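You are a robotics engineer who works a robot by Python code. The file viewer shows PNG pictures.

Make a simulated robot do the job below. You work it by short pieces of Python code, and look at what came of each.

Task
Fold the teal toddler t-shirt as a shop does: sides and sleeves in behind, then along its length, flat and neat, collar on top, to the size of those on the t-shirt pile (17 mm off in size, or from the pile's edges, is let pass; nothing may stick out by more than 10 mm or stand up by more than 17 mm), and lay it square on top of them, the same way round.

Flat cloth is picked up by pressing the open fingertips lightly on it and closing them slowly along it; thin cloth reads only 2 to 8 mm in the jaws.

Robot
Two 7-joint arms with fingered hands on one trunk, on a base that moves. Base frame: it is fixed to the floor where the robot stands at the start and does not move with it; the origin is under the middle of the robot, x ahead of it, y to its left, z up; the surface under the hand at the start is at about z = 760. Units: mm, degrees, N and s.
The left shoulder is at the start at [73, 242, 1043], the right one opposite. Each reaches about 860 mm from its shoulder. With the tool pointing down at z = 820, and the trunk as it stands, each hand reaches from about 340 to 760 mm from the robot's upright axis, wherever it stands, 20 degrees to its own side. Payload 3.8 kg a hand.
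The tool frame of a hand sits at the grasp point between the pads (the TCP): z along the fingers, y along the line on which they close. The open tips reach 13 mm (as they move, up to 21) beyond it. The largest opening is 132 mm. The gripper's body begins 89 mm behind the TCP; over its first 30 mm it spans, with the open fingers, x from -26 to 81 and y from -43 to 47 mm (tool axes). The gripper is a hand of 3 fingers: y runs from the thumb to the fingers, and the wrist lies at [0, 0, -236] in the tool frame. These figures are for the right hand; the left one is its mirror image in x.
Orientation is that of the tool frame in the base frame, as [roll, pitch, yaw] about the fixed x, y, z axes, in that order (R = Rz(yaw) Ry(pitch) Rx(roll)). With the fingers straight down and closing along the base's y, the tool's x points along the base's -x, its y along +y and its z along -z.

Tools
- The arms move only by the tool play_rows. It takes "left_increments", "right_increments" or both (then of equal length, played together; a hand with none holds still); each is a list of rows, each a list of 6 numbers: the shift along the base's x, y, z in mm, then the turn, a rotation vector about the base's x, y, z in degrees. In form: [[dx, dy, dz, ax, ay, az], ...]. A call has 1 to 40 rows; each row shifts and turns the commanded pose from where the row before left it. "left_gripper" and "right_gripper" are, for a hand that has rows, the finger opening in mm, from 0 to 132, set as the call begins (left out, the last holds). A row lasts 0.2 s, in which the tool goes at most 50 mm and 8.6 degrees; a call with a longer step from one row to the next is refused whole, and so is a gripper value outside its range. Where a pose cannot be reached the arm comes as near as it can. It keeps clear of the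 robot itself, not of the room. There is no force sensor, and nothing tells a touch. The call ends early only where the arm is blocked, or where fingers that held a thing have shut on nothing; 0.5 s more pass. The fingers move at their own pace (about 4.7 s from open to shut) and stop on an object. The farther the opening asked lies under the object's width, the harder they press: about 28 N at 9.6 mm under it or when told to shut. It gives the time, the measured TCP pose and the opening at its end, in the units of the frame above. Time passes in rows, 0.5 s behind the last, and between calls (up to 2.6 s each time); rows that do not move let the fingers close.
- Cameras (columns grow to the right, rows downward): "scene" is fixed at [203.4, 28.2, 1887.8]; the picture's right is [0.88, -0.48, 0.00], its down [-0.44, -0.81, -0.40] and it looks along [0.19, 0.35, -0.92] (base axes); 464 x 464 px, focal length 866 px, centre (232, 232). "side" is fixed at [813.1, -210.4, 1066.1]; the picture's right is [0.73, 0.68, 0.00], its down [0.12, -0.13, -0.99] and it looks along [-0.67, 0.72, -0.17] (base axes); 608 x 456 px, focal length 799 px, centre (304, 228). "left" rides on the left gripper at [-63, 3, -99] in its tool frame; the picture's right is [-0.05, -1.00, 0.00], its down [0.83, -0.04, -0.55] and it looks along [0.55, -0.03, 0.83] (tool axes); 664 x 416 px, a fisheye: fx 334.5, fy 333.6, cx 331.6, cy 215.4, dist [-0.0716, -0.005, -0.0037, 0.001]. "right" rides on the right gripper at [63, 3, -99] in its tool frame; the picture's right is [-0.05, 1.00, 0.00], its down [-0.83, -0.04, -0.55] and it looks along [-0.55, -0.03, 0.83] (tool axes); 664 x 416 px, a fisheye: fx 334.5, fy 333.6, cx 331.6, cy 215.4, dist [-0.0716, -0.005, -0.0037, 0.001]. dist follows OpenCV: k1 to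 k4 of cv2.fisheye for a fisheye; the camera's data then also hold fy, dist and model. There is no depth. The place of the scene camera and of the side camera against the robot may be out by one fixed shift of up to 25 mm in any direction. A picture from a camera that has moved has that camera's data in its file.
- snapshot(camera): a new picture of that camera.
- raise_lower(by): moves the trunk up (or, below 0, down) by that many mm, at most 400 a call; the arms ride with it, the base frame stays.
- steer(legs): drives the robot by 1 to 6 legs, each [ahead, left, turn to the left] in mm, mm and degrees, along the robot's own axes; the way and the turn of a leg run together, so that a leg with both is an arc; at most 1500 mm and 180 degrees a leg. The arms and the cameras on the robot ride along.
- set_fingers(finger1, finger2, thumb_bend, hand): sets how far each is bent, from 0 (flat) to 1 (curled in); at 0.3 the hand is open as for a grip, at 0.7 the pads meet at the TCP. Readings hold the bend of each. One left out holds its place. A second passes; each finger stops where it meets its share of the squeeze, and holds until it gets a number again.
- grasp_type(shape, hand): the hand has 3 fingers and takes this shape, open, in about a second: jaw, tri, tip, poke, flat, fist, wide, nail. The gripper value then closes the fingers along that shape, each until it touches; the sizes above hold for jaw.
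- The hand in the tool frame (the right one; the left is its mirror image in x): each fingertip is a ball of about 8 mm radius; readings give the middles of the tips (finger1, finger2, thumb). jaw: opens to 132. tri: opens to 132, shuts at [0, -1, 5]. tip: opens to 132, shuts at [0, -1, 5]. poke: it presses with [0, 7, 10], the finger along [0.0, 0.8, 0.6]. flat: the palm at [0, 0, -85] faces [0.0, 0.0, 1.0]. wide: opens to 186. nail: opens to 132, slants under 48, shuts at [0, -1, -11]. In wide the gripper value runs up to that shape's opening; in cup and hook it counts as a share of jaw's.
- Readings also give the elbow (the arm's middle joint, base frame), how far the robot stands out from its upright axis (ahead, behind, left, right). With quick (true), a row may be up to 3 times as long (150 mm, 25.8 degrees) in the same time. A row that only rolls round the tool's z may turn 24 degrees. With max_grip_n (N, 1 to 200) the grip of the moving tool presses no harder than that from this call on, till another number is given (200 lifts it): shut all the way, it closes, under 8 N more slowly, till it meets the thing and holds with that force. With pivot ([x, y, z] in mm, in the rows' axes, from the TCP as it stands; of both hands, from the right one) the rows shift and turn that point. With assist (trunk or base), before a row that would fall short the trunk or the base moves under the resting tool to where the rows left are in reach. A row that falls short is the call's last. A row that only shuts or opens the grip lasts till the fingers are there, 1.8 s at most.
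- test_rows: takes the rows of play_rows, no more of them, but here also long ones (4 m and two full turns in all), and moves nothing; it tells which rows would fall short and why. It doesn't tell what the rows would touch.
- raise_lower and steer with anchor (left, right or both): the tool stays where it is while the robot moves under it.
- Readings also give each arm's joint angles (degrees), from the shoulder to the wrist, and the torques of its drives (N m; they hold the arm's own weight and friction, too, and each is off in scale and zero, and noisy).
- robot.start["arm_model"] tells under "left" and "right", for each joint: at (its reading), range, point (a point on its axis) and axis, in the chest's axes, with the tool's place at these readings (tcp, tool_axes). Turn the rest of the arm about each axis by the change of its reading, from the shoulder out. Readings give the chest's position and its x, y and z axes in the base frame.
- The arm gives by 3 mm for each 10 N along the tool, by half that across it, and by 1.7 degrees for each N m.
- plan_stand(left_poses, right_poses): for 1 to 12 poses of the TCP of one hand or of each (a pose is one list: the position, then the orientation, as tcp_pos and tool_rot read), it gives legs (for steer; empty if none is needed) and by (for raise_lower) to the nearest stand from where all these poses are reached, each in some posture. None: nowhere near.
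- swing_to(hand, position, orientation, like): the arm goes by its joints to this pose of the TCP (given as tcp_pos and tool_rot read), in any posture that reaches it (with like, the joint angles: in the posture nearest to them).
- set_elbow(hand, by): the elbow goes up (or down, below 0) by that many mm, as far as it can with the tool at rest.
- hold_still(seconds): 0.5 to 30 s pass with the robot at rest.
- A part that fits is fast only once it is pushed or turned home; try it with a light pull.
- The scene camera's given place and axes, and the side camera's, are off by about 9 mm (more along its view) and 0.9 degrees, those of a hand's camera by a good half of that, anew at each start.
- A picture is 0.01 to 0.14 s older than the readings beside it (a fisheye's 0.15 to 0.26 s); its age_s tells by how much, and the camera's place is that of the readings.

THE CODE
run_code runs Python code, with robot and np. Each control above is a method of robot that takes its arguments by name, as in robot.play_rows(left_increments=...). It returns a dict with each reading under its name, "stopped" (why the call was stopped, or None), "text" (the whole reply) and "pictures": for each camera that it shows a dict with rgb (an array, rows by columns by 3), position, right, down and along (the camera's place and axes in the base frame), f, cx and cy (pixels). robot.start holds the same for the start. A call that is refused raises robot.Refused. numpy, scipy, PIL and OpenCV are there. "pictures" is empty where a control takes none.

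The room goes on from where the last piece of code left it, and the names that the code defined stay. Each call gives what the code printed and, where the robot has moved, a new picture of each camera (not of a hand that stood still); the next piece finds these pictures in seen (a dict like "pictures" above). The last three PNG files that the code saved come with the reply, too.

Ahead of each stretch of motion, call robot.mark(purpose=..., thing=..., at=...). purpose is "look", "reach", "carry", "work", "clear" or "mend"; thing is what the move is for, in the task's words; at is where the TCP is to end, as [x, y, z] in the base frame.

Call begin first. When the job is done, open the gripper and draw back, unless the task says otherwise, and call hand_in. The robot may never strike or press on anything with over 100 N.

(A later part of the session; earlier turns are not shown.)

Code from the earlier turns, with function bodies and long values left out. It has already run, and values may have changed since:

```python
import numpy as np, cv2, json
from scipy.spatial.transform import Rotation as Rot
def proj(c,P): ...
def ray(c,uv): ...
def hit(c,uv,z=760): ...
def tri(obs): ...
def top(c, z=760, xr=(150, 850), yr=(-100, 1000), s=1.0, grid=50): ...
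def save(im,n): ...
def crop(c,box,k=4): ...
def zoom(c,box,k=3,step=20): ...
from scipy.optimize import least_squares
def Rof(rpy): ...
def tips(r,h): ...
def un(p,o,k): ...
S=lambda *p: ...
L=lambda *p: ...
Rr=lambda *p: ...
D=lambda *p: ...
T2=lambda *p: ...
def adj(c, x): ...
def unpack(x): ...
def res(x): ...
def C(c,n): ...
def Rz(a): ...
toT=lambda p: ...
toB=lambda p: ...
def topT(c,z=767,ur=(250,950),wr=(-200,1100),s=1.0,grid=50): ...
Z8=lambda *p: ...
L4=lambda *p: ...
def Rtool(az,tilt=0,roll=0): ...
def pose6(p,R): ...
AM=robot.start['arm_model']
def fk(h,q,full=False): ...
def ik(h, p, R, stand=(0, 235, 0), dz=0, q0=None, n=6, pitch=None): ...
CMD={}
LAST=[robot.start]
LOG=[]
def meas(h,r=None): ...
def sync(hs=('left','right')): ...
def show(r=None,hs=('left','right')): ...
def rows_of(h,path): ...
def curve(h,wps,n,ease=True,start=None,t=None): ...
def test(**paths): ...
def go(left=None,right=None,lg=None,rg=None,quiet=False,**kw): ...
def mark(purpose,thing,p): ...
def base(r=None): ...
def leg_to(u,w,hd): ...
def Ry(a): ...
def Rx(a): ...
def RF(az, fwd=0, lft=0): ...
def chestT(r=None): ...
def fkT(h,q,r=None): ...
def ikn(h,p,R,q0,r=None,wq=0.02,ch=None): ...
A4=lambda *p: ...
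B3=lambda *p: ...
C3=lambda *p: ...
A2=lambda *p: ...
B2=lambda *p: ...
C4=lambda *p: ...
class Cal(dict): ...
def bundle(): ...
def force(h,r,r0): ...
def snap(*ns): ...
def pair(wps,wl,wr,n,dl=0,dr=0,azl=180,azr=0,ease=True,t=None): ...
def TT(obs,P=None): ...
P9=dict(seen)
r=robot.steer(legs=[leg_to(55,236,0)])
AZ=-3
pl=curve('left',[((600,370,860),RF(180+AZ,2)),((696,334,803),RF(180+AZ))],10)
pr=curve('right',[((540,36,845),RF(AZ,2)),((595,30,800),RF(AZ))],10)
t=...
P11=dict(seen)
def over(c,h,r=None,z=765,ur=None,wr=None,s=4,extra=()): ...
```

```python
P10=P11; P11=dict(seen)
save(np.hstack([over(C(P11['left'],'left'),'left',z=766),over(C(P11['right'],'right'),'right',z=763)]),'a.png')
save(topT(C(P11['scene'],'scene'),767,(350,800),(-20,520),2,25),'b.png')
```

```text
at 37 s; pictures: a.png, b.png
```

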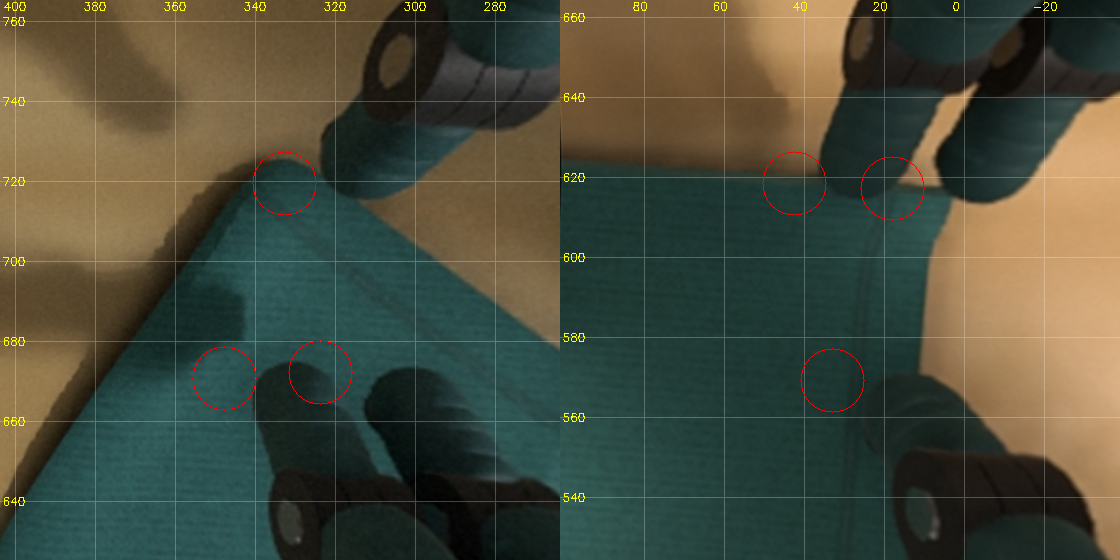

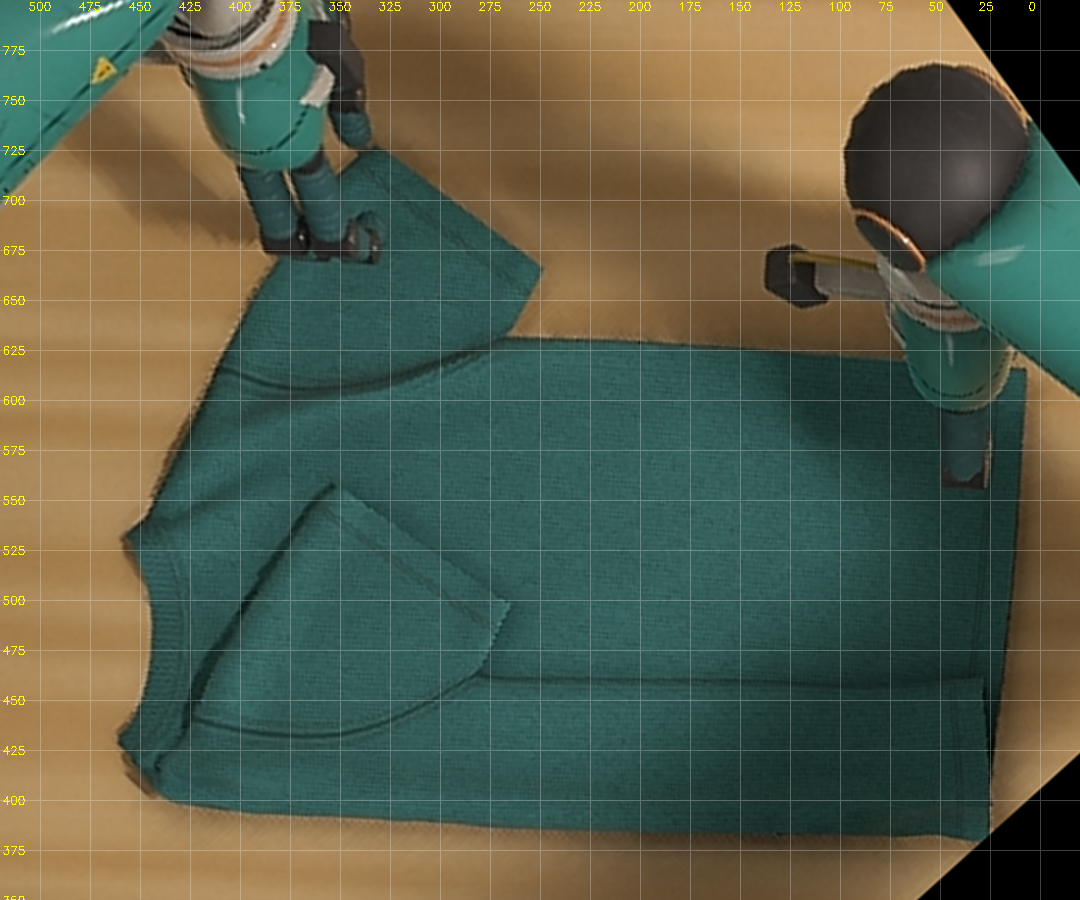

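```python
R11=LAST[0]
mark('reach','teal toddler t-shirt',(693,333,776))
ra=go(curve('left',[((693,333,775),RF(180+AZ))],5),curve('right',[((594,29,772),RF(AZ))],5))
for h in('left','right'): print(h,np.round(force(h,ra,R11)[0],1))
```

```text
t 38.8 stopped None
  left [692.9 332.8 777.7] err [-0.1 -0.2  2.7] [-0.1  0.   0.1] w 30.7 q [104.0, 37.0, -64.0, 62.0, -101.0, 91.0, 43.0] tips [[-12.6, 25.2, 5.0], [11.3, 23.0, 4.2], [0.3, -23.9, 3.9]]
  right [593.1  29.7 772.9] err [-0.9  0.7  0.9] [ 0.3 -0.2 -0. ] w 31.9 q [85.0, 60.0, -51.0, 99.0, 78.0, -96.0, 58.0] tips [[12.7, 23.6, 4.3], [-12.0, 23.6, 4.9], [0.5, -25.1, 4.1]]
left [-0.3  1.1  5.9]
right [0.1 2.  0.3]
at 39 s; pictures: scene, right, left, side
```

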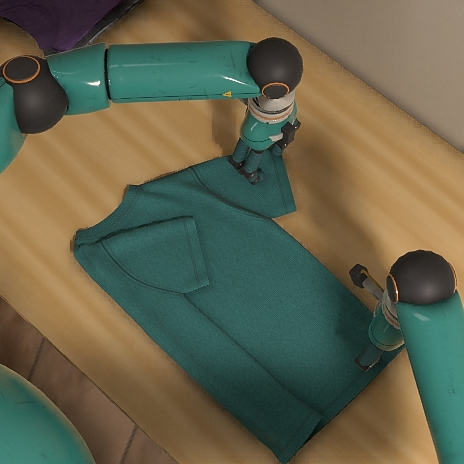

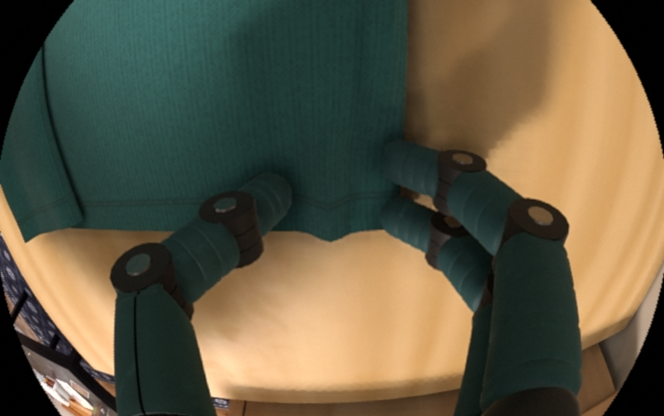

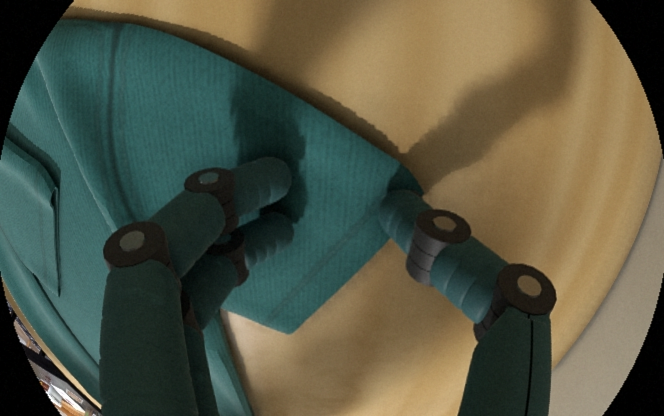

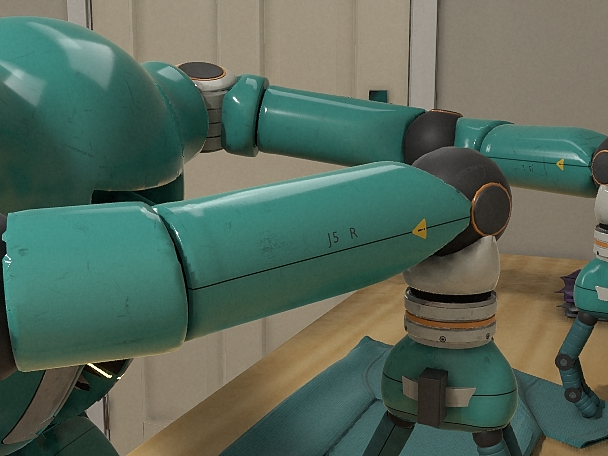

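```python
mark('work','teal toddler t-shirt',(680,334,776))
go(None,curve('right',[((594,29,769.5),RF(AZ))],1,False),quiet=True)
print(np.round(force('right',LAST[0],R11)[0],1)); show(hs=['right'])
d=Rz(AZ)@np.array([-1.,0,0]); ss=[2.6,5.2,7.8,10.4,13,13,13]
pl=[(np.array([693,333,775.])+d*s,RF(180+AZ)) for s in ss]; pr=[(np.array([594,29,769.5])+d*s,RF(AZ)) for s in ss]
rb=go(pl,pr,0,0)
for h in('left','right'): print(h,np.round(force(h,rb,R11)[0],1))
```

```text
[-0.3  0.7  4.1]
t 39.5 stopped None
  right [593.   29.8 772.5] err [-1.   0.8  3. ] [ 0.3 -0.2 -0. ] w 32.1 q [85.0, 60.0, -51.0, 99.0, 78.0, -96.0, 58.0] tips [[12.7, 23.6, 4.3], [-12.0, 23.6, 4.9], [0.5, -25.1, 4.1]]
t 41.4 stopped None
  left [679.2 333.  775.8] err [-0.9 -0.7  0.8] [-0.1  0.1  0.1] w 7.2 q [103.0, 39.0, -64.0, 67.0, -101.0, 92.0, 46.0] tips [[-12.5, 7.6, 2.8], [12.2, 7.8, 3.6], [-0.1, -4.3, 0.1]]
  right [581.1  30.5 773.3] err [0.1 0.8 3.8] [-0.  -0.2 -0.1] w 0.0 q [85.0, 61.0, -50.0, 102.0, 78.0, -96.0, 60.0] tips [[12.8, 2.8, 6.7], [-11.8, 5.1, 6.4], [-0.3, -10.1, 3.9]]
left [ 1.  -0.2  1.4]
right [0.9 1.  5.6]
at 41 s; pictures: scene, right, left, side
```

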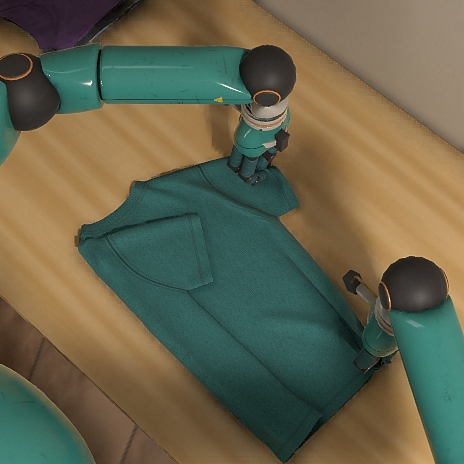

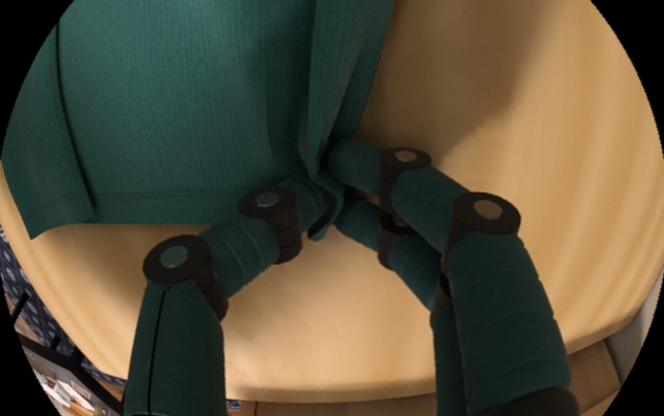

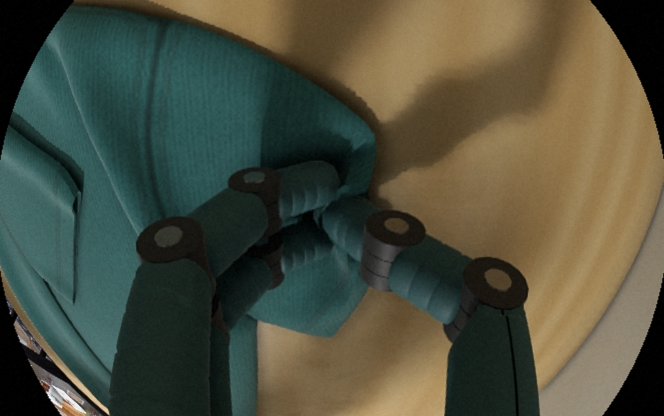

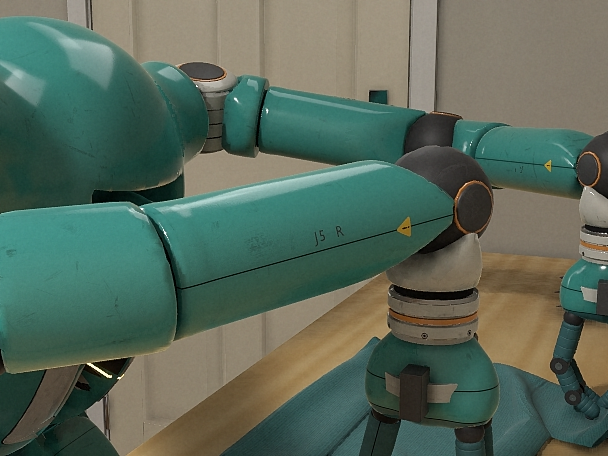

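```python
P12=dict(seen)
save(topT(C(P12['scene'],'scene'),768,(350,800),(-20,520),2,25),'b.png')
save(np.vstack([crop(P12['left'],(150,60,500,350),2),crop(P12['right'],(150,60,500,300),2)]),'a.png')
```

```text
at 41 s; pictures: b.png, a.png
```

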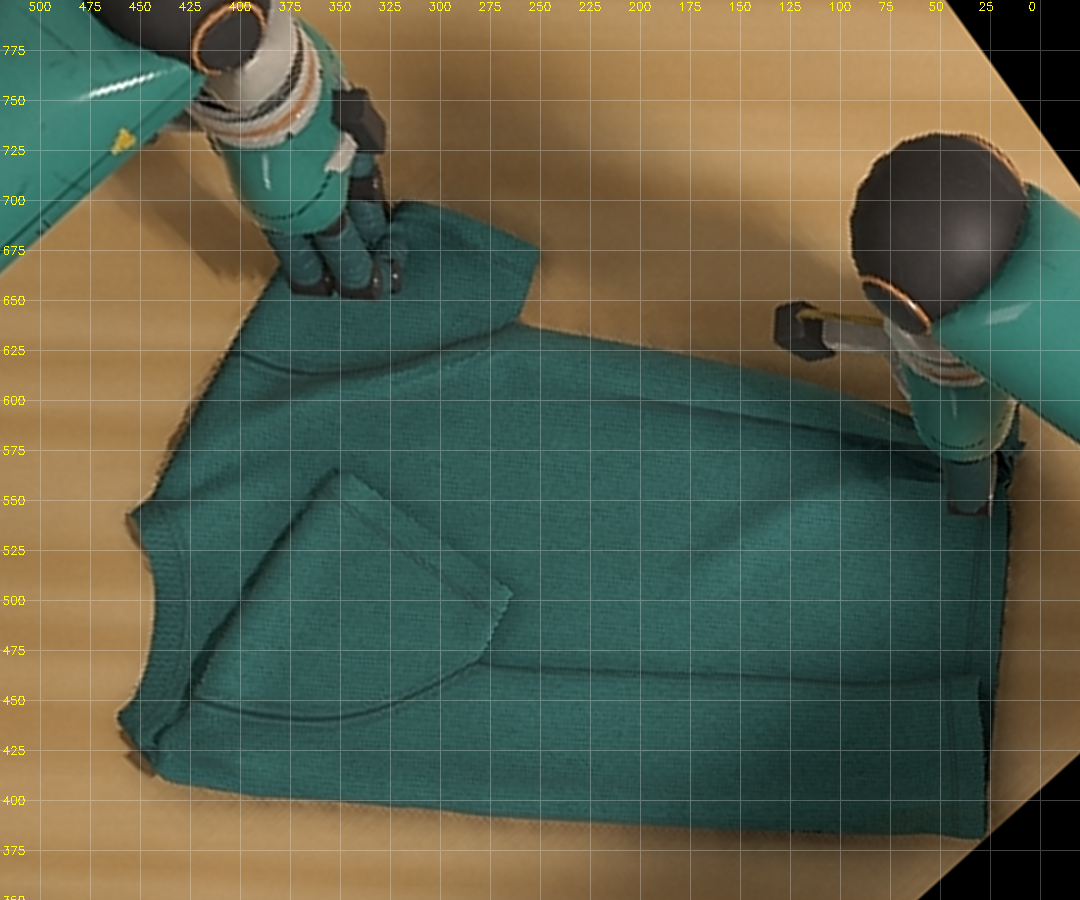

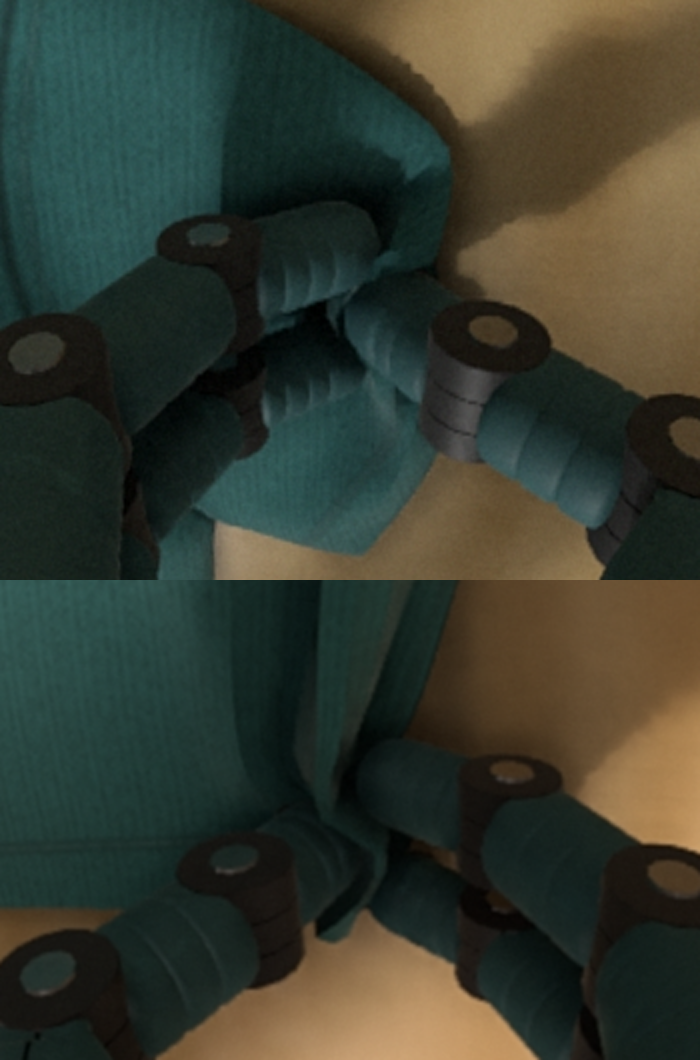

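```python
def arc(p0,p1,h,az0,az1,f0,f1,n,pw=0.85):
    k=np.arange(n)+.5; v=np.minimum(1,np.minimum(k,n-k)/3); s=np.cumsum(v)/v.sum(); out=[]
    p0=np.array(p0,float);p1=np.array(p1,float)
    for x in s:
        a=np.pi*min(x,1); q=(1-np.cos(a))/2
        p=p0+(p1-p0)*q; p[2]+=h*max(np.sin(a),0)**pw
        out.append((p,RF(az0+(az1-az0)*x,f0+(f1-f0)*x)))
    return out
mark('work','teal toddler t-shirt',(466,353,796))
pl=arc(CMD['left'][0]+[0,0,1],(466,353,798),88,177,175,0,22,22,1.0)
pr=arc(CMD['right'][0]+[0,0,3],(516,36,792),24,-3,-5,0,40,22,0.8)
print([round(float(np.linalg.norm(a[0]-b[0])),1) for a,b in zip(pl,pr)])
t=test(left=pl,right=pr)
if 'fall short' not in t['text']: go(pl,pr)
```

```text
[319.7, 319.7, 319.7, 319.5, 319.3, 319.1, 319.0, 318.9, 318.8, 318.9, 319.0, 319.1, 319.4, 319.7, 320.0, 320.3, 320.6, 320.8, 321.0, 321.0, 321.0, 321.0]
every row is in reach
left fingertips at the last pose, as now bent (base frame): [[308.0, 500.0, 793.0], [314.0, 477.0, 792.0], [320.0, 491.0, 800.0]]
right fingertips at the last pose, as now bent (base frame): [[474.0, 224.0, 791.0], [482.0, 202.0, 790.0], [466.0, 210.0, 783.0]]
t 46.1 stopped stopped in row 21 (right hand): the arm was blocked; the commanded pose is now the measured one
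  left [467.1 352.3 814.2] err [ 1.1 -0.7 16.2] [0.2 1.4 0.2] w 4.4 q [95.0, 58.0, -63.0, 141.0, -116.0, 100.0, 94.0] tips [[-11.5, 7.5, 4.8], [11.7, 6.6, 3.5], [-0.2, -3.4, 1.4]]
  right [524.2  37.  809.1] err [ 8.2  1.  17.1] [-0.5  1.9  1.1] w 0.0 q [48.0, 44.0, -17.0, 144.0, 25.0, -110.0, 57.0] tips [[12.2, 3.3, 5.1], [-11.8, 5.1, 6.4], [0.5, -7.8, 3.7]]
clock: 46.1
left_tcp_pos: [318.4, 490.8, 814.2]
left_tool_rot: [-159.5, 2.0, -74.5]
left_width: 4.4
left_shape: jaw
left_bend: [0.71, 0.71, 0.71]
left_fingertips: [[-11.5, 7.5, 4.8], [11.7, 6.6, 3.5], [-0.2, -3.4, 1.4]]
left_joint angles: [94.6, 58.4, -62.8, 140.6, -116.0, 99.8, 94.5]
left_joint torques: [10.2, 5.13, 5.82, 0.19, -0.32, 0.21, -0.01]
left_elbow: [171.8, 749.9, 1009.9]
right_tcp_pos: [479.9, 214.0, 809.1]
right_tool_rot: [142.0, -2.6, 107.2]
right_width: 0.0
right_shape: jaw
right_bend: [0.72, 0.71, 0.7]
right_fingertips: [[12.2, 3.3, 5.1], [-11.8, 5.1, 6.4], [0.5, -7.8, 3.7]]
right_joint angles: [47.6, 43.5, -17.3, 143.9, 25.2, -110.4, 56.6]
right_joint torques: [6.67, 0.22, 3.34, 2.15, -0.45, 0.24, 0.04]
right_elbow: [329.2, -78.0, 818.2]
left joints allow a turn about the tool's z of: [280.0, -80.0]
right joints allow a turn about the tool's z of: [130.0, -240.0]
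trunk travel left (down, up): [-356.0, 125.0]
robot x, y, heading: [-25.0, 241.1, 20.0]
stands out: [490.0, 280.0, 470.0, 500.0]
chest position: [15.9, 257.5, 1054.9]
chest axes: [[0.8255, 0.3003, -0.4779], [-0.3423, 0.9396, -0.0007], [0.4488, 0.1641, 0.8784]]
stopped in row 21 (right hand): the arm was blocked; the commanded pose is now the measured one
at 46 s; pictures: scene, right, left, side
```

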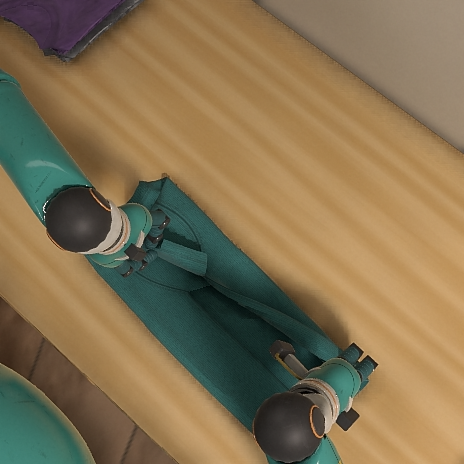

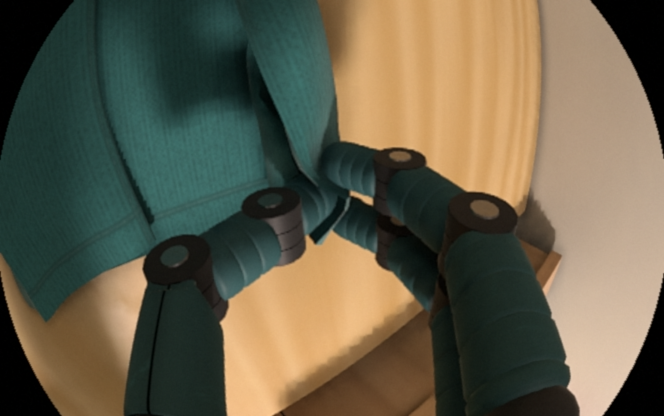

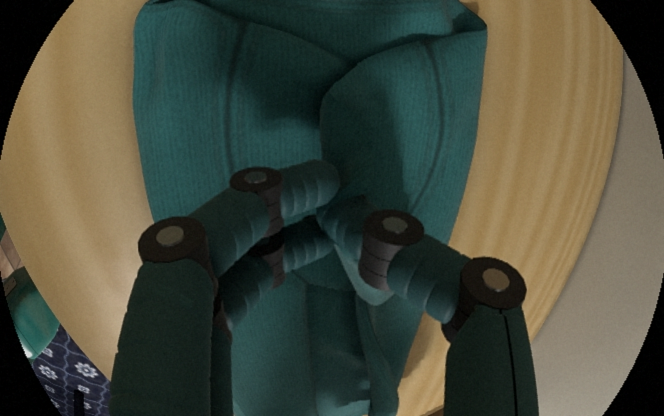

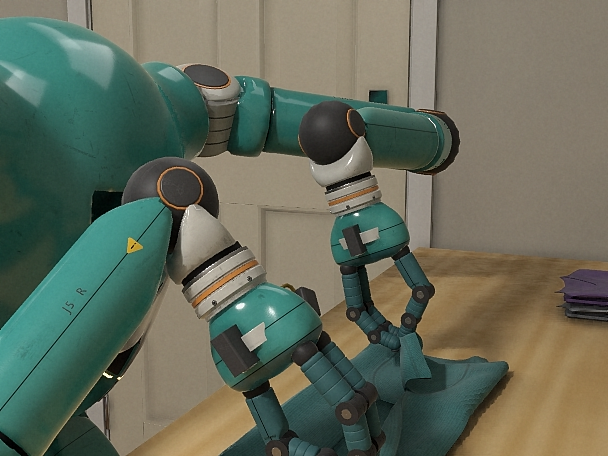

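```python
sync(); P13=dict(seen); print(toT(LAST[0]['right_elbow']))
for h in('left','right'): print(Rot.from_matrix(CMD[h][1]@RF(175 if h=='left' else -5).T).as_rotvec(degrees=True))
save(topT(C(P13['scene'],'scene'),770,(350,700),(-20,520),2,25),'b.png')
save(zoom(P13['side'],(200,290,540,456),4),'a.png')
save(topT(C(P13['left'],'left'),772,(350,650),(150,480),3,25),'c.png')
```

```text
[ 282.66923958 -185.8890556   818.2       ]
[  0.27442648 -20.5913263    0.13681347]
[ -0.08594751 -38.07613093   1.25624338]
at 46 s; pictures: b.png, a.png, c.png
```

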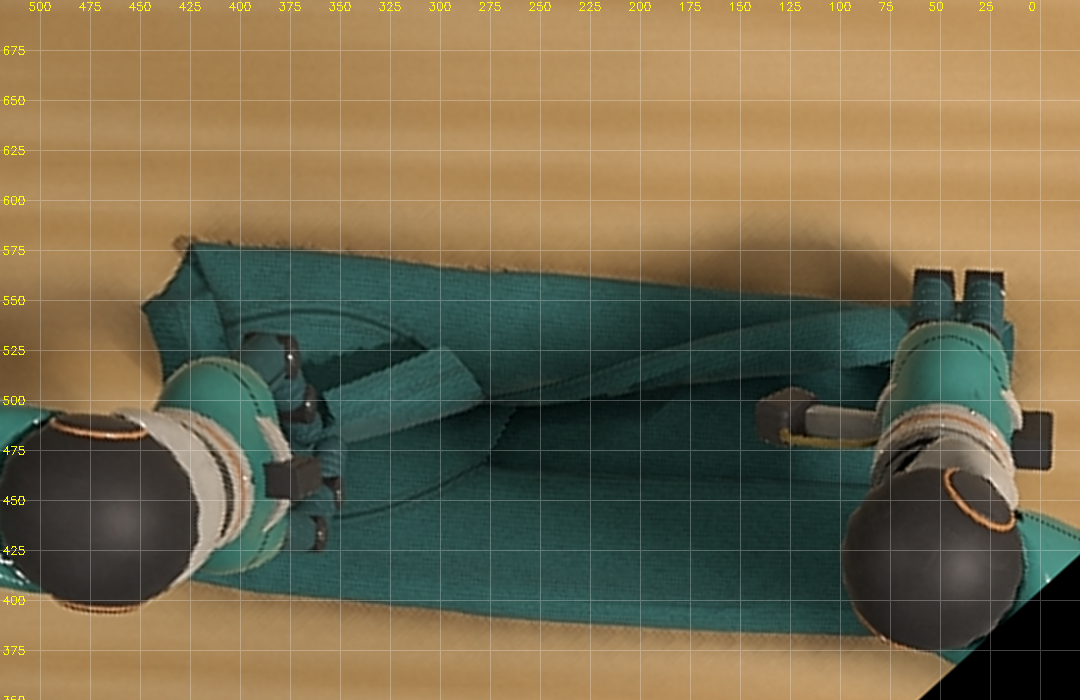

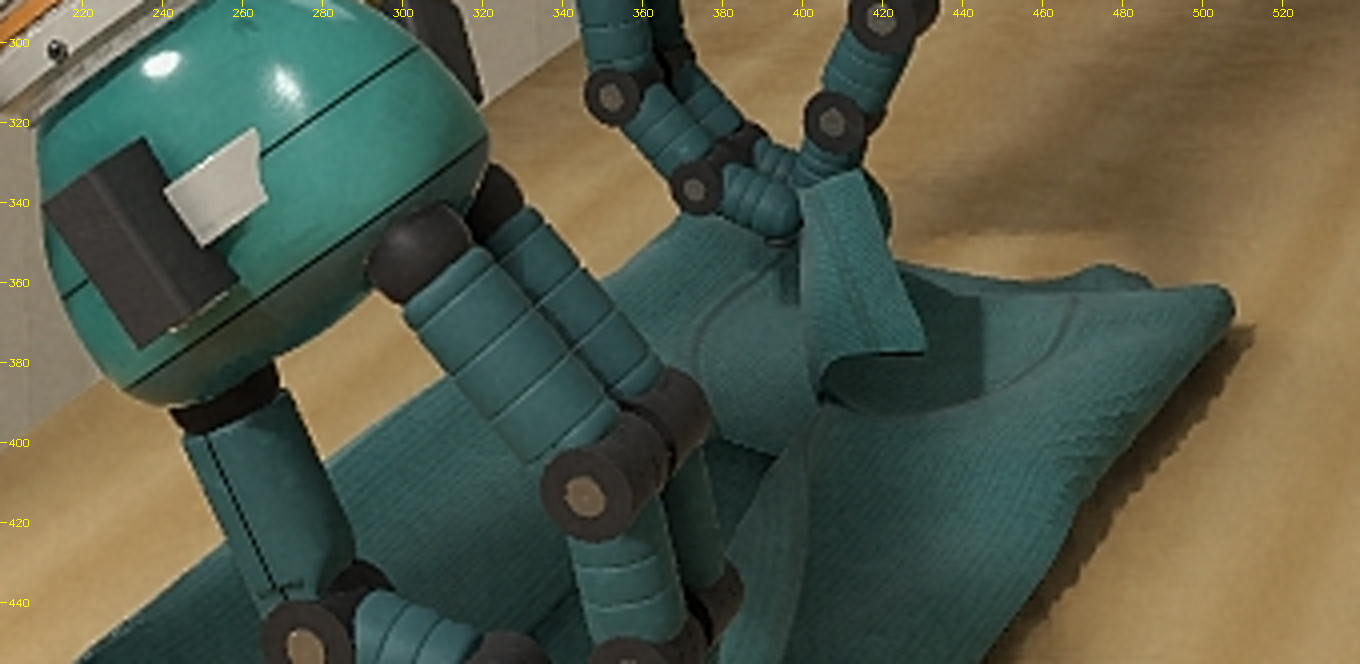

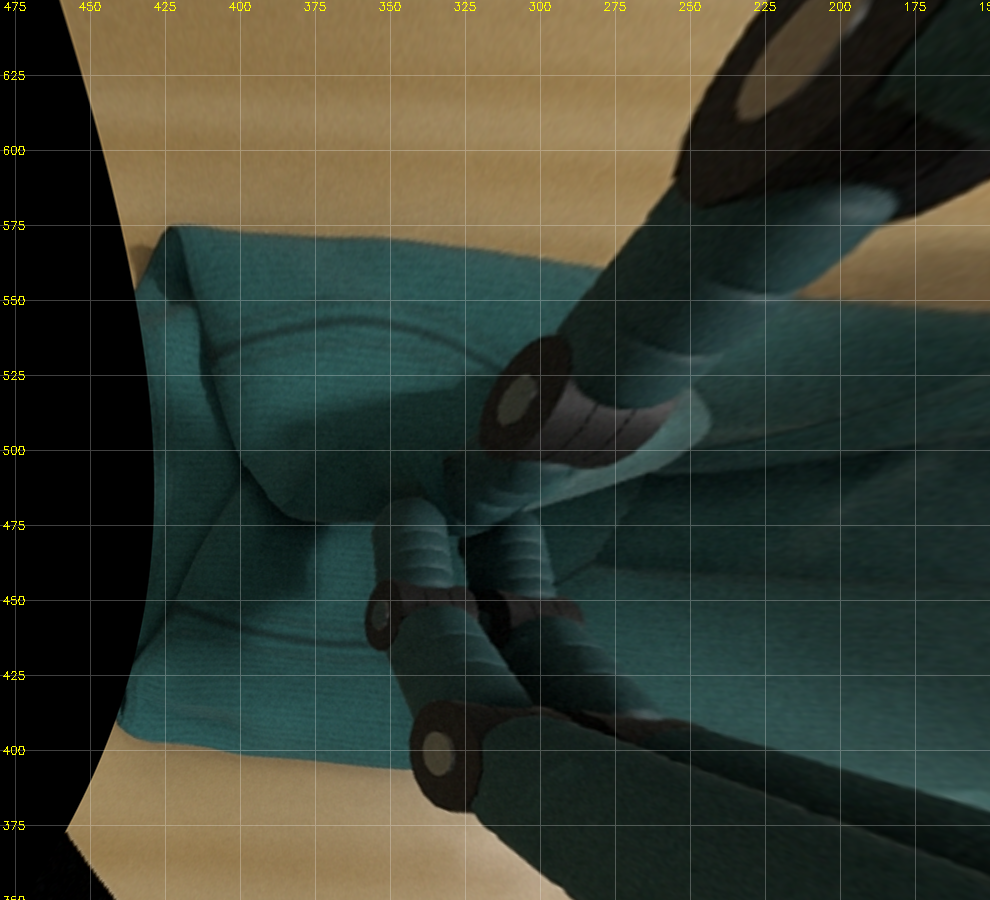

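```python
def ik_elbow(h,p,R,ez,q0,ch=None):
    cp,Rc=ch or chestT(); rg=np.array(AM[h]['range'],float); q0=np.array(q0,float)
    def f(q):
        P,Rt,J,pt=fk(h,q,True)
        return np.r_[cp+Rc@P-p,Rot.from_matrix(Rc@Rt@R.T).as_rotvec()*300,((cp+Rc@pt[3])[2]-ez)*0.3]
    s=least_squares(f,np.clip(q0,rg[:,0]+.1,rg[:,1]-.1),bounds=(rg[:,0],rg[:,1]),max_nfev=80)
    return np.round(s.fun[[6]]/0.3).tolist(),round(np.linalg.norm(s.fun[:6]),1),s.x.round(0),(cp+Rc@fk(h,s.x,True)[3][3]).round(0)
q=LAST[0]['right_joint angles']
for p,R in [CMD['right'],(np.array([522,37,808.]),RF(-5,27)),(np.array([510,37,790.]),RF(-5,27))]:
    for ez in (820,860,920,1000): print(ez,ik_elbow('right',p,R,ez,q))
    print()
```

```text
820 ([-0.0], np.float64(0.0), array([  48.,   44.,  -17.,  144.,   25., -110.,   57.]), array([ 283., -187.,  820.]))
860 ([-0.0], np.float64(0.4), array([  52.,   53.,  -24.,  144.,   31., -105.,   66.]), array([ 296., -218.,  860.]))
920 ([-1.0], np.float64(2.4), array([ 59.,  64., -34., 144.,  36., -98.,  78.]), array([ 315., -245.,  919.]))
1000 ([-3.0], np.float64(5.7), array([ 75.,  75., -54., 144.,  40., -88.,  90.]), array([ 336., -258.,  997.]))

820 ([22.0], np.float64(4.2), array([  54.,   46.,  -17.,  138.,   40., -115.,   62.]), array([ 313., -187.,  842.]))
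860 ([0.0], np.float64(0.0), array([  56.,   49.,  -20.,  138.,   43., -113.,   66.]), array([ 320., -198.,  860.]))
920 ([0.0], np.float64(0.0), array([  63.,   61.,  -30.,  138.,   50., -103.,   76.]), array([ 332., -233.,  920.]))
1000 ([-0.0], np.float64(0.0), array([ 77.,  73., -49., 139.,  55., -90.,  86.]), array([ 344., -253., 1000.]))

820 ([7.0], np.float64(1.5), array([  51.,   44.,  -17.,  139.,   36., -115.,   61.]), array([ 297., -185.,  827.]))
860 ([0.0], np.float64(0.0), array([  54.,   51.,  -23.,  140.,   41., -110.,   68.]), array([ 308., -209.,  860.]))
920 ([-0.0], np.float64(0.0), array([  61.,   63.,  -34.,  140.,   48., -101.,   78.]), array([ 323., -240.,  920.]))
1000 ([0.0], np.float64(0.0), array([ 77.,  74., -54., 141.,  52., -88.,  89.]), array([ 340., -255., 1000.]))
at 46 s; pictures: none, as the robot has not moved
```

```python
mark('mend','teal toddler t-shirt',(521,37,808))
r=go(None,curve('right',[((521,37,808),RF(-5,27))],4)); print(toT(r['right_elbow']))
if not r['stopped']:
    r=robot.set_elbow(hand='right',by=float(1000-r['right_elbow'][2])); LAST[0]=r; LOG.append(r); show(); print(toT(r['right_elbow']))
```

```text
t 47.3 stopped None
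  left [467.6 351.5 814.7] err [ 0.5 -0.8  0.5] [ 0.1 -0.   0. ] w 4.4 q [94.0, 58.0, -63.0, 140.0, -116.0, 100.0, 94.0] tips [[-11.5, 7.5, 4.8], [11.7, 6.6, 3.5], [-0.2, -3.4, 1.4]]
  right [521.6  36.3 808.7] err [ 0.6 -0.7  0.7] [-0.1 -0.3  0.1] w 0.0 q [57.0, 50.0, -20.0, 138.0, 43.0, -113.0, 66.0] tips [[12.2, 3.3, 5.1], [-11.8, 5.1, 6.4], [0.5, -7.8, 3.7]]
[ 321.32411809 -202.19305411  862.9       ]
t 48.6 stopped None
  left [467.5 351.5 814.3] err [ 0.5 -0.8  0.1] [0.1 0.1 0. ] w 4.4 q [95.0, 58.0, -63.0, 141.0, -116.0, 100.0, 95.0] tips [[-11.5, 7.5, 4.8], [11.7, 6.6, 3.5], [-0.2, -3.4, 1.4]]
  right [521.6  36.4 808.1] err [ 0.6 -0.6  0.1] [ 0.1 -0.3  0.1] w 0.0 q [75.0, 72.0, -47.0, 139.0, 55.0, -92.0, 85.0] tips [[12.2, 3.3, 5.1], [-11.8, 5.1, 6.4], [0.5, -7.8, 3.7]]
[ 342.01015194 -253.24702559  991.        ]
at 49 s; pictures: scene, right, side
```

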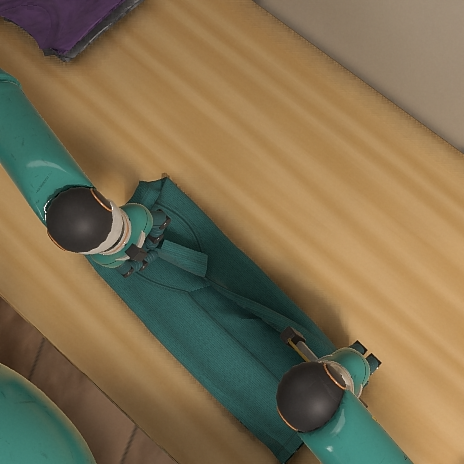

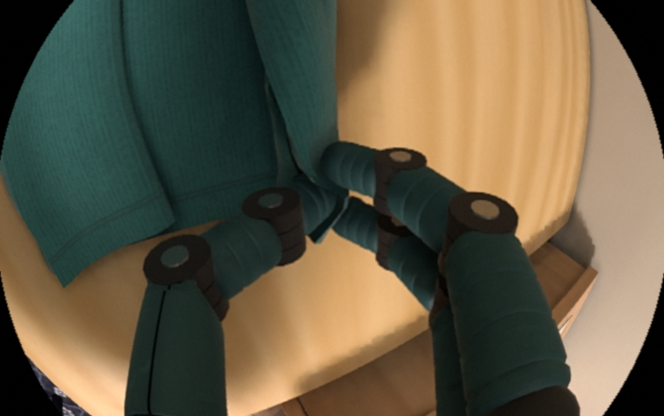

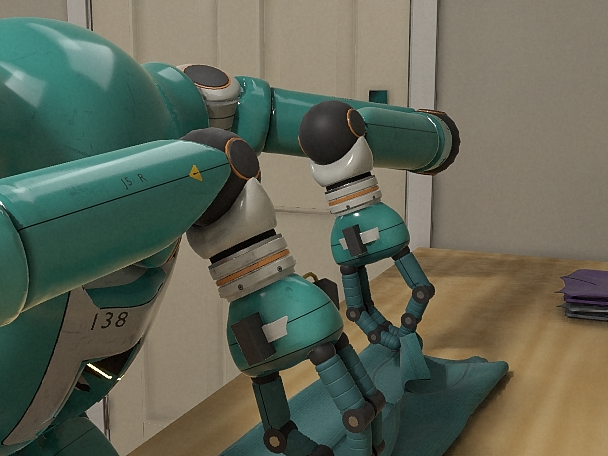

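```python
mark('work','teal toddler t-shirt',(451,354,792))
pl=curve('left',[((451,354,792),RF(175,16))],5); pr=curve('right',[((505,38,787),RF(-5,24))],5)
t=test(left=pl,right=pr)
if 'fall short' not in t['text']:
    r=go(pl,pr); print(toT(r['left_elbow']),toT(r['right_elbow']))
```

```text
every row is in reach
left fingertips at the last pose, as now bent (base frame): [[294.0, 497.0, 787.0], [301.0, 474.0, 786.0], [307.0, 488.0, 792.0]]
right fingertips at the last pose, as now bent (base frame): [[463.0, 221.0, 784.0], [472.0, 199.0, 783.0], [457.0, 207.0, 780.0]]
t 50.2 stopped None
  left [450.7 353.5 792.4] err [-0.3 -0.5  0.4] [-0.3 -0.2  0.2] w 4.4 q [92.0, 59.0, -63.0, 140.0, -115.0, 98.0, 94.0] tips [[-11.5, 7.5, 4.8], [11.7, 6.6, 3.5], [-0.2, -3.4, 1.4]]
  right [505.4  37.4 787.4] err [ 0.4 -0.6  0.4] [-0.  -0.1 -0.1] w 0.0 q [74.0, 72.0, -49.0, 140.0, 55.0, -91.0, 86.0] tips [[12.2, 3.3, 5.1], [-11.8, 5.1, 6.4], [0.5, -7.8, 3.7]]
[412.55624834 651.06125054 997.        ] [ 340.1307667  -252.56298531  985.        ]
at 50 s; pictures: scene, right, left, side
```

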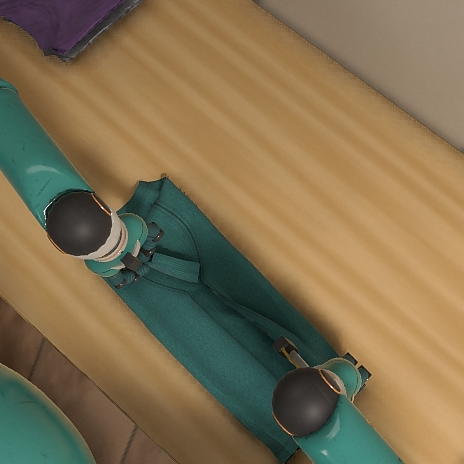

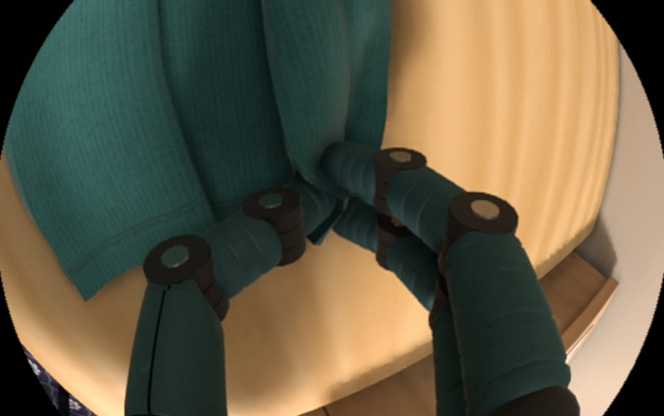

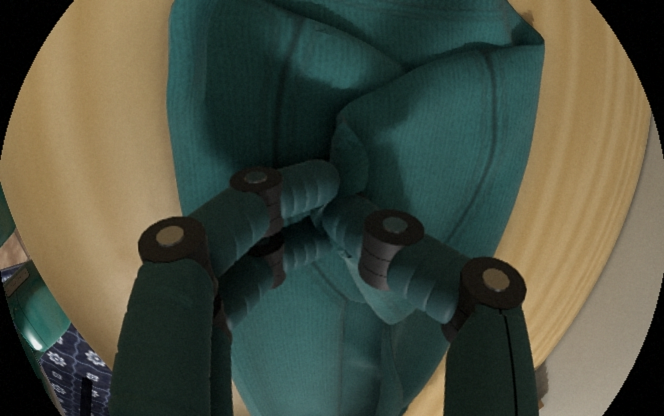

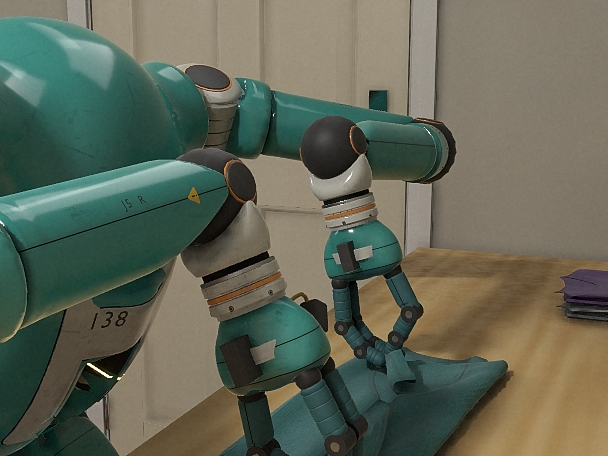

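```python
P14=dict(seen)
save(topT(C(P14['scene'],'scene'),770,(350,700),(-20,520),2,25),'b.png')
save(zoom(P14['side'],(290,320,540,456),5),'a.png')
save(topT(C(P14['right'],'right'),770,(350,600),(-10,140),4,25),'c.png')
```

```text
at 50 s; pictures: b.png, a.png, c.png
```

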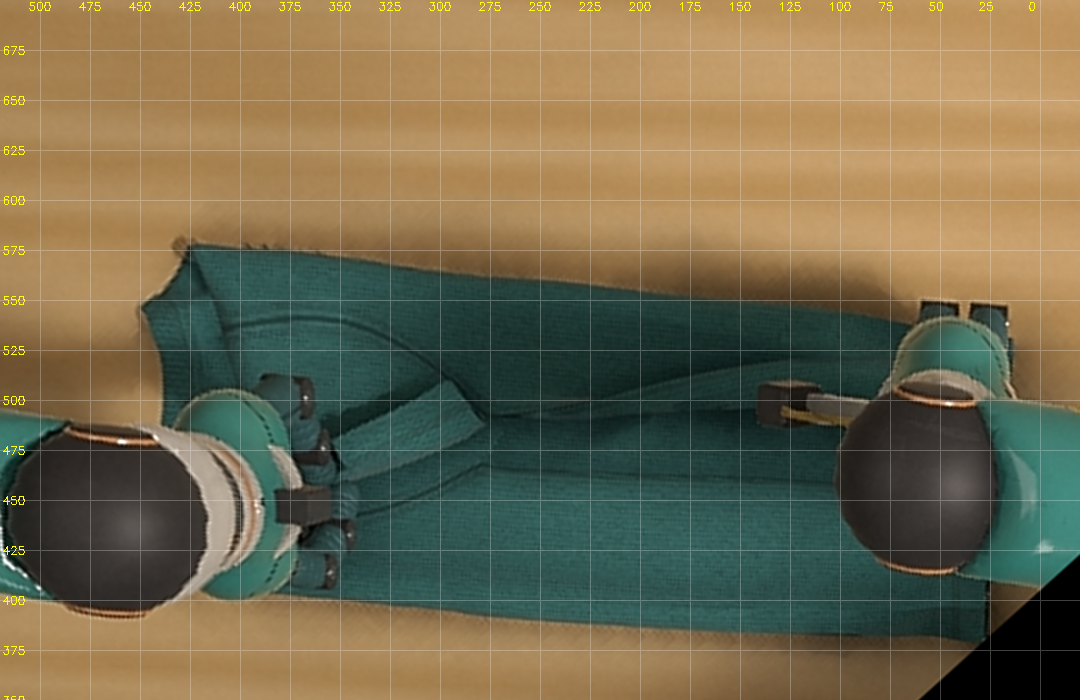

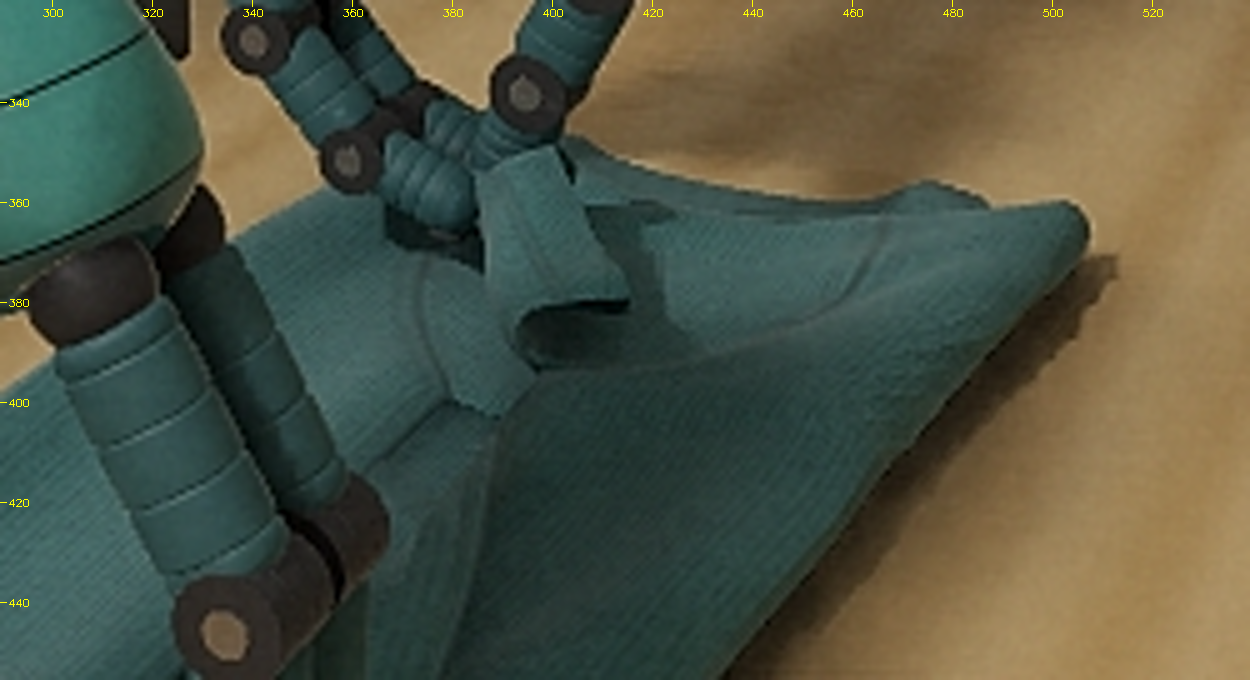

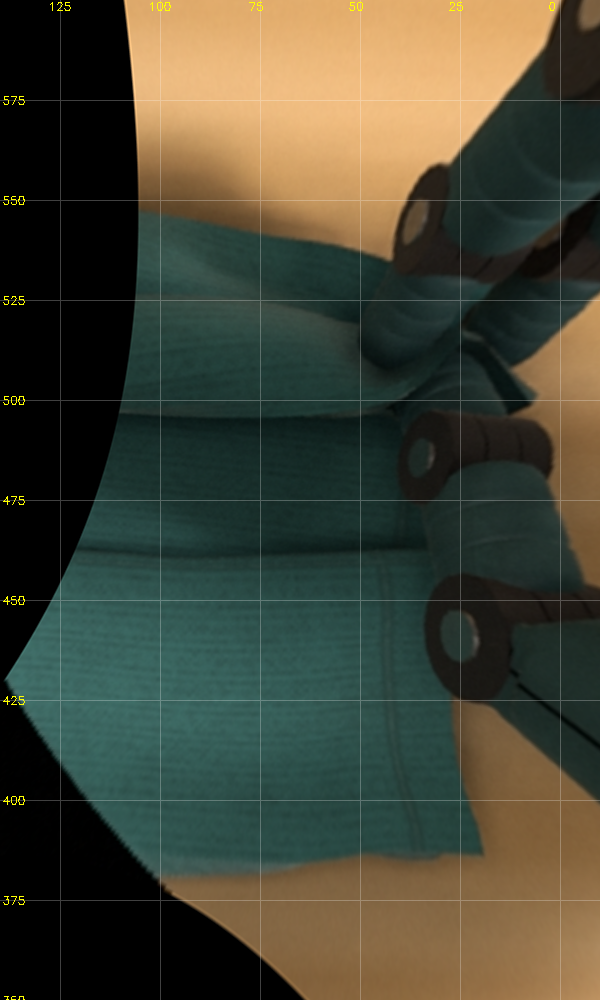

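```python
mark('clear','teal toddler t-shirt',(450,354,860))
pl=curve('left',[((445,354,797),RF(175,12))],5,False); pr=curve('right',[((511,38,793),RF(-5,22))],5,False)
pl+=curve('left',[((440,354,825),RF(175,8)),((450,354,865),RF(175,5))],5,start=pl[-1]); pr+=curve('right',[((502,38,822),RF(-5,16)),((505,38,862),RF(-5,8))],5,start=pr[-1])
t=test(left=pl,right=pr)
if 'fall short' not in t['text']:
    r=go(pl,pr,36,36); print(toT(r['left_elbow']),toT(r['right_elbow']))
```

```text
every row is in reach
left fingertips at the last pose, as now bent (base frame): [[293.0, 496.0, 861.0], [299.0, 473.0, 860.0], [306.0, 488.0, 864.0]]
right fingertips at the last pose, as now bent (base frame): [[462.0, 221.0, 857.0], [471.0, 198.0, 856.0], [455.0, 206.0, 857.0]]
t 52.8 stopped None
  left [450.1 353.4 865. ] err [ 0.1 -0.6  0. ] [-0.2 -0.2  0.2] w 35.8 q [100.0, 60.0, -54.0, 132.0, -90.0, 101.0, 88.0] tips [[-11.9, 26.0, 5.4], [12.1, 26.2, 5.0], [0.4, -26.6, 4.0]]
  right [505.1  37.4 862.5] err [ 0.1 -0.6  0.5] [ 0.2  0.1 -0. ] w 36.3 q [86.0, 71.0, -42.0, 127.0, 85.0, -101.0, 79.0] tips [[11.7, 25.8, 5.8], [-11.9, 25.2, 5.6], [-0.2, -27.0, 5.0]]
[ 420.55192729  647.29971918 1043.        ] [ 369.72209331 -235.87756086 1025.1       ]
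at 53 s; pictures: scene, right, left, side
```

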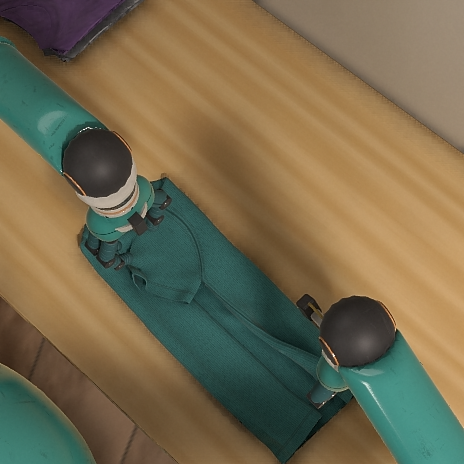

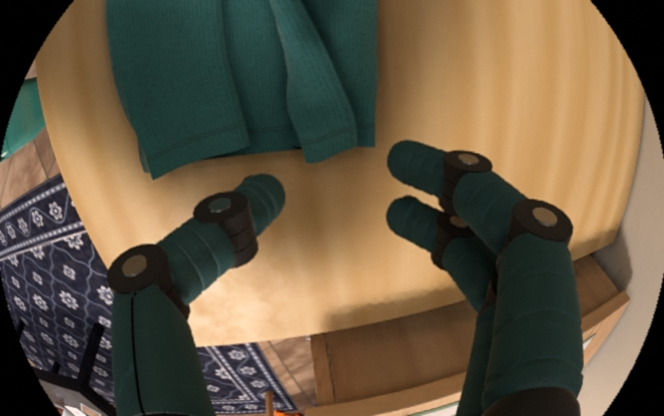

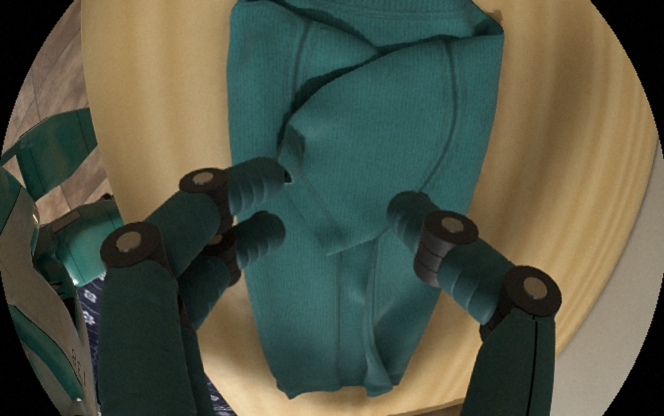

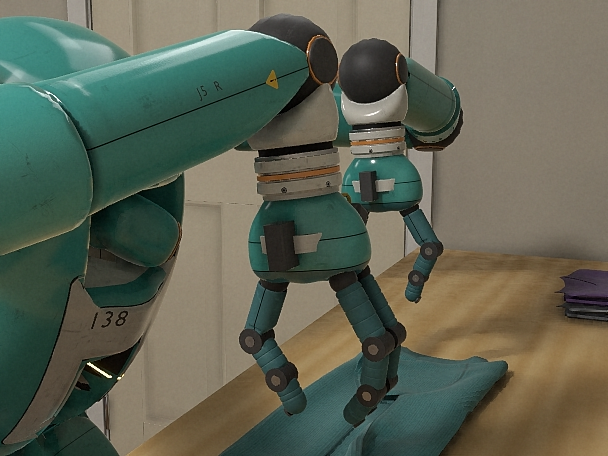

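```python
P15=dict(seen)
save(topT(C(P15['scene'],'scene'),770,(350,700),(-20,520),2,25),'b.png')
save(np.hstack([zoom(P15['right'],(90,0,400,200),3),cv2.resize(zoom(P15['left'],(260,220,440,416),4),(551,600))]),'a.png')
save(np.hstack([topT(C(P15['left'],'left'),772,(360,600),(160,470),3,25),topT(C(P15['right'],'right'),770,(360,600),(-10,160),3,25)]),'c.png')
```

```text
at 53 s; pictures: b.png, a.png, c.png
```

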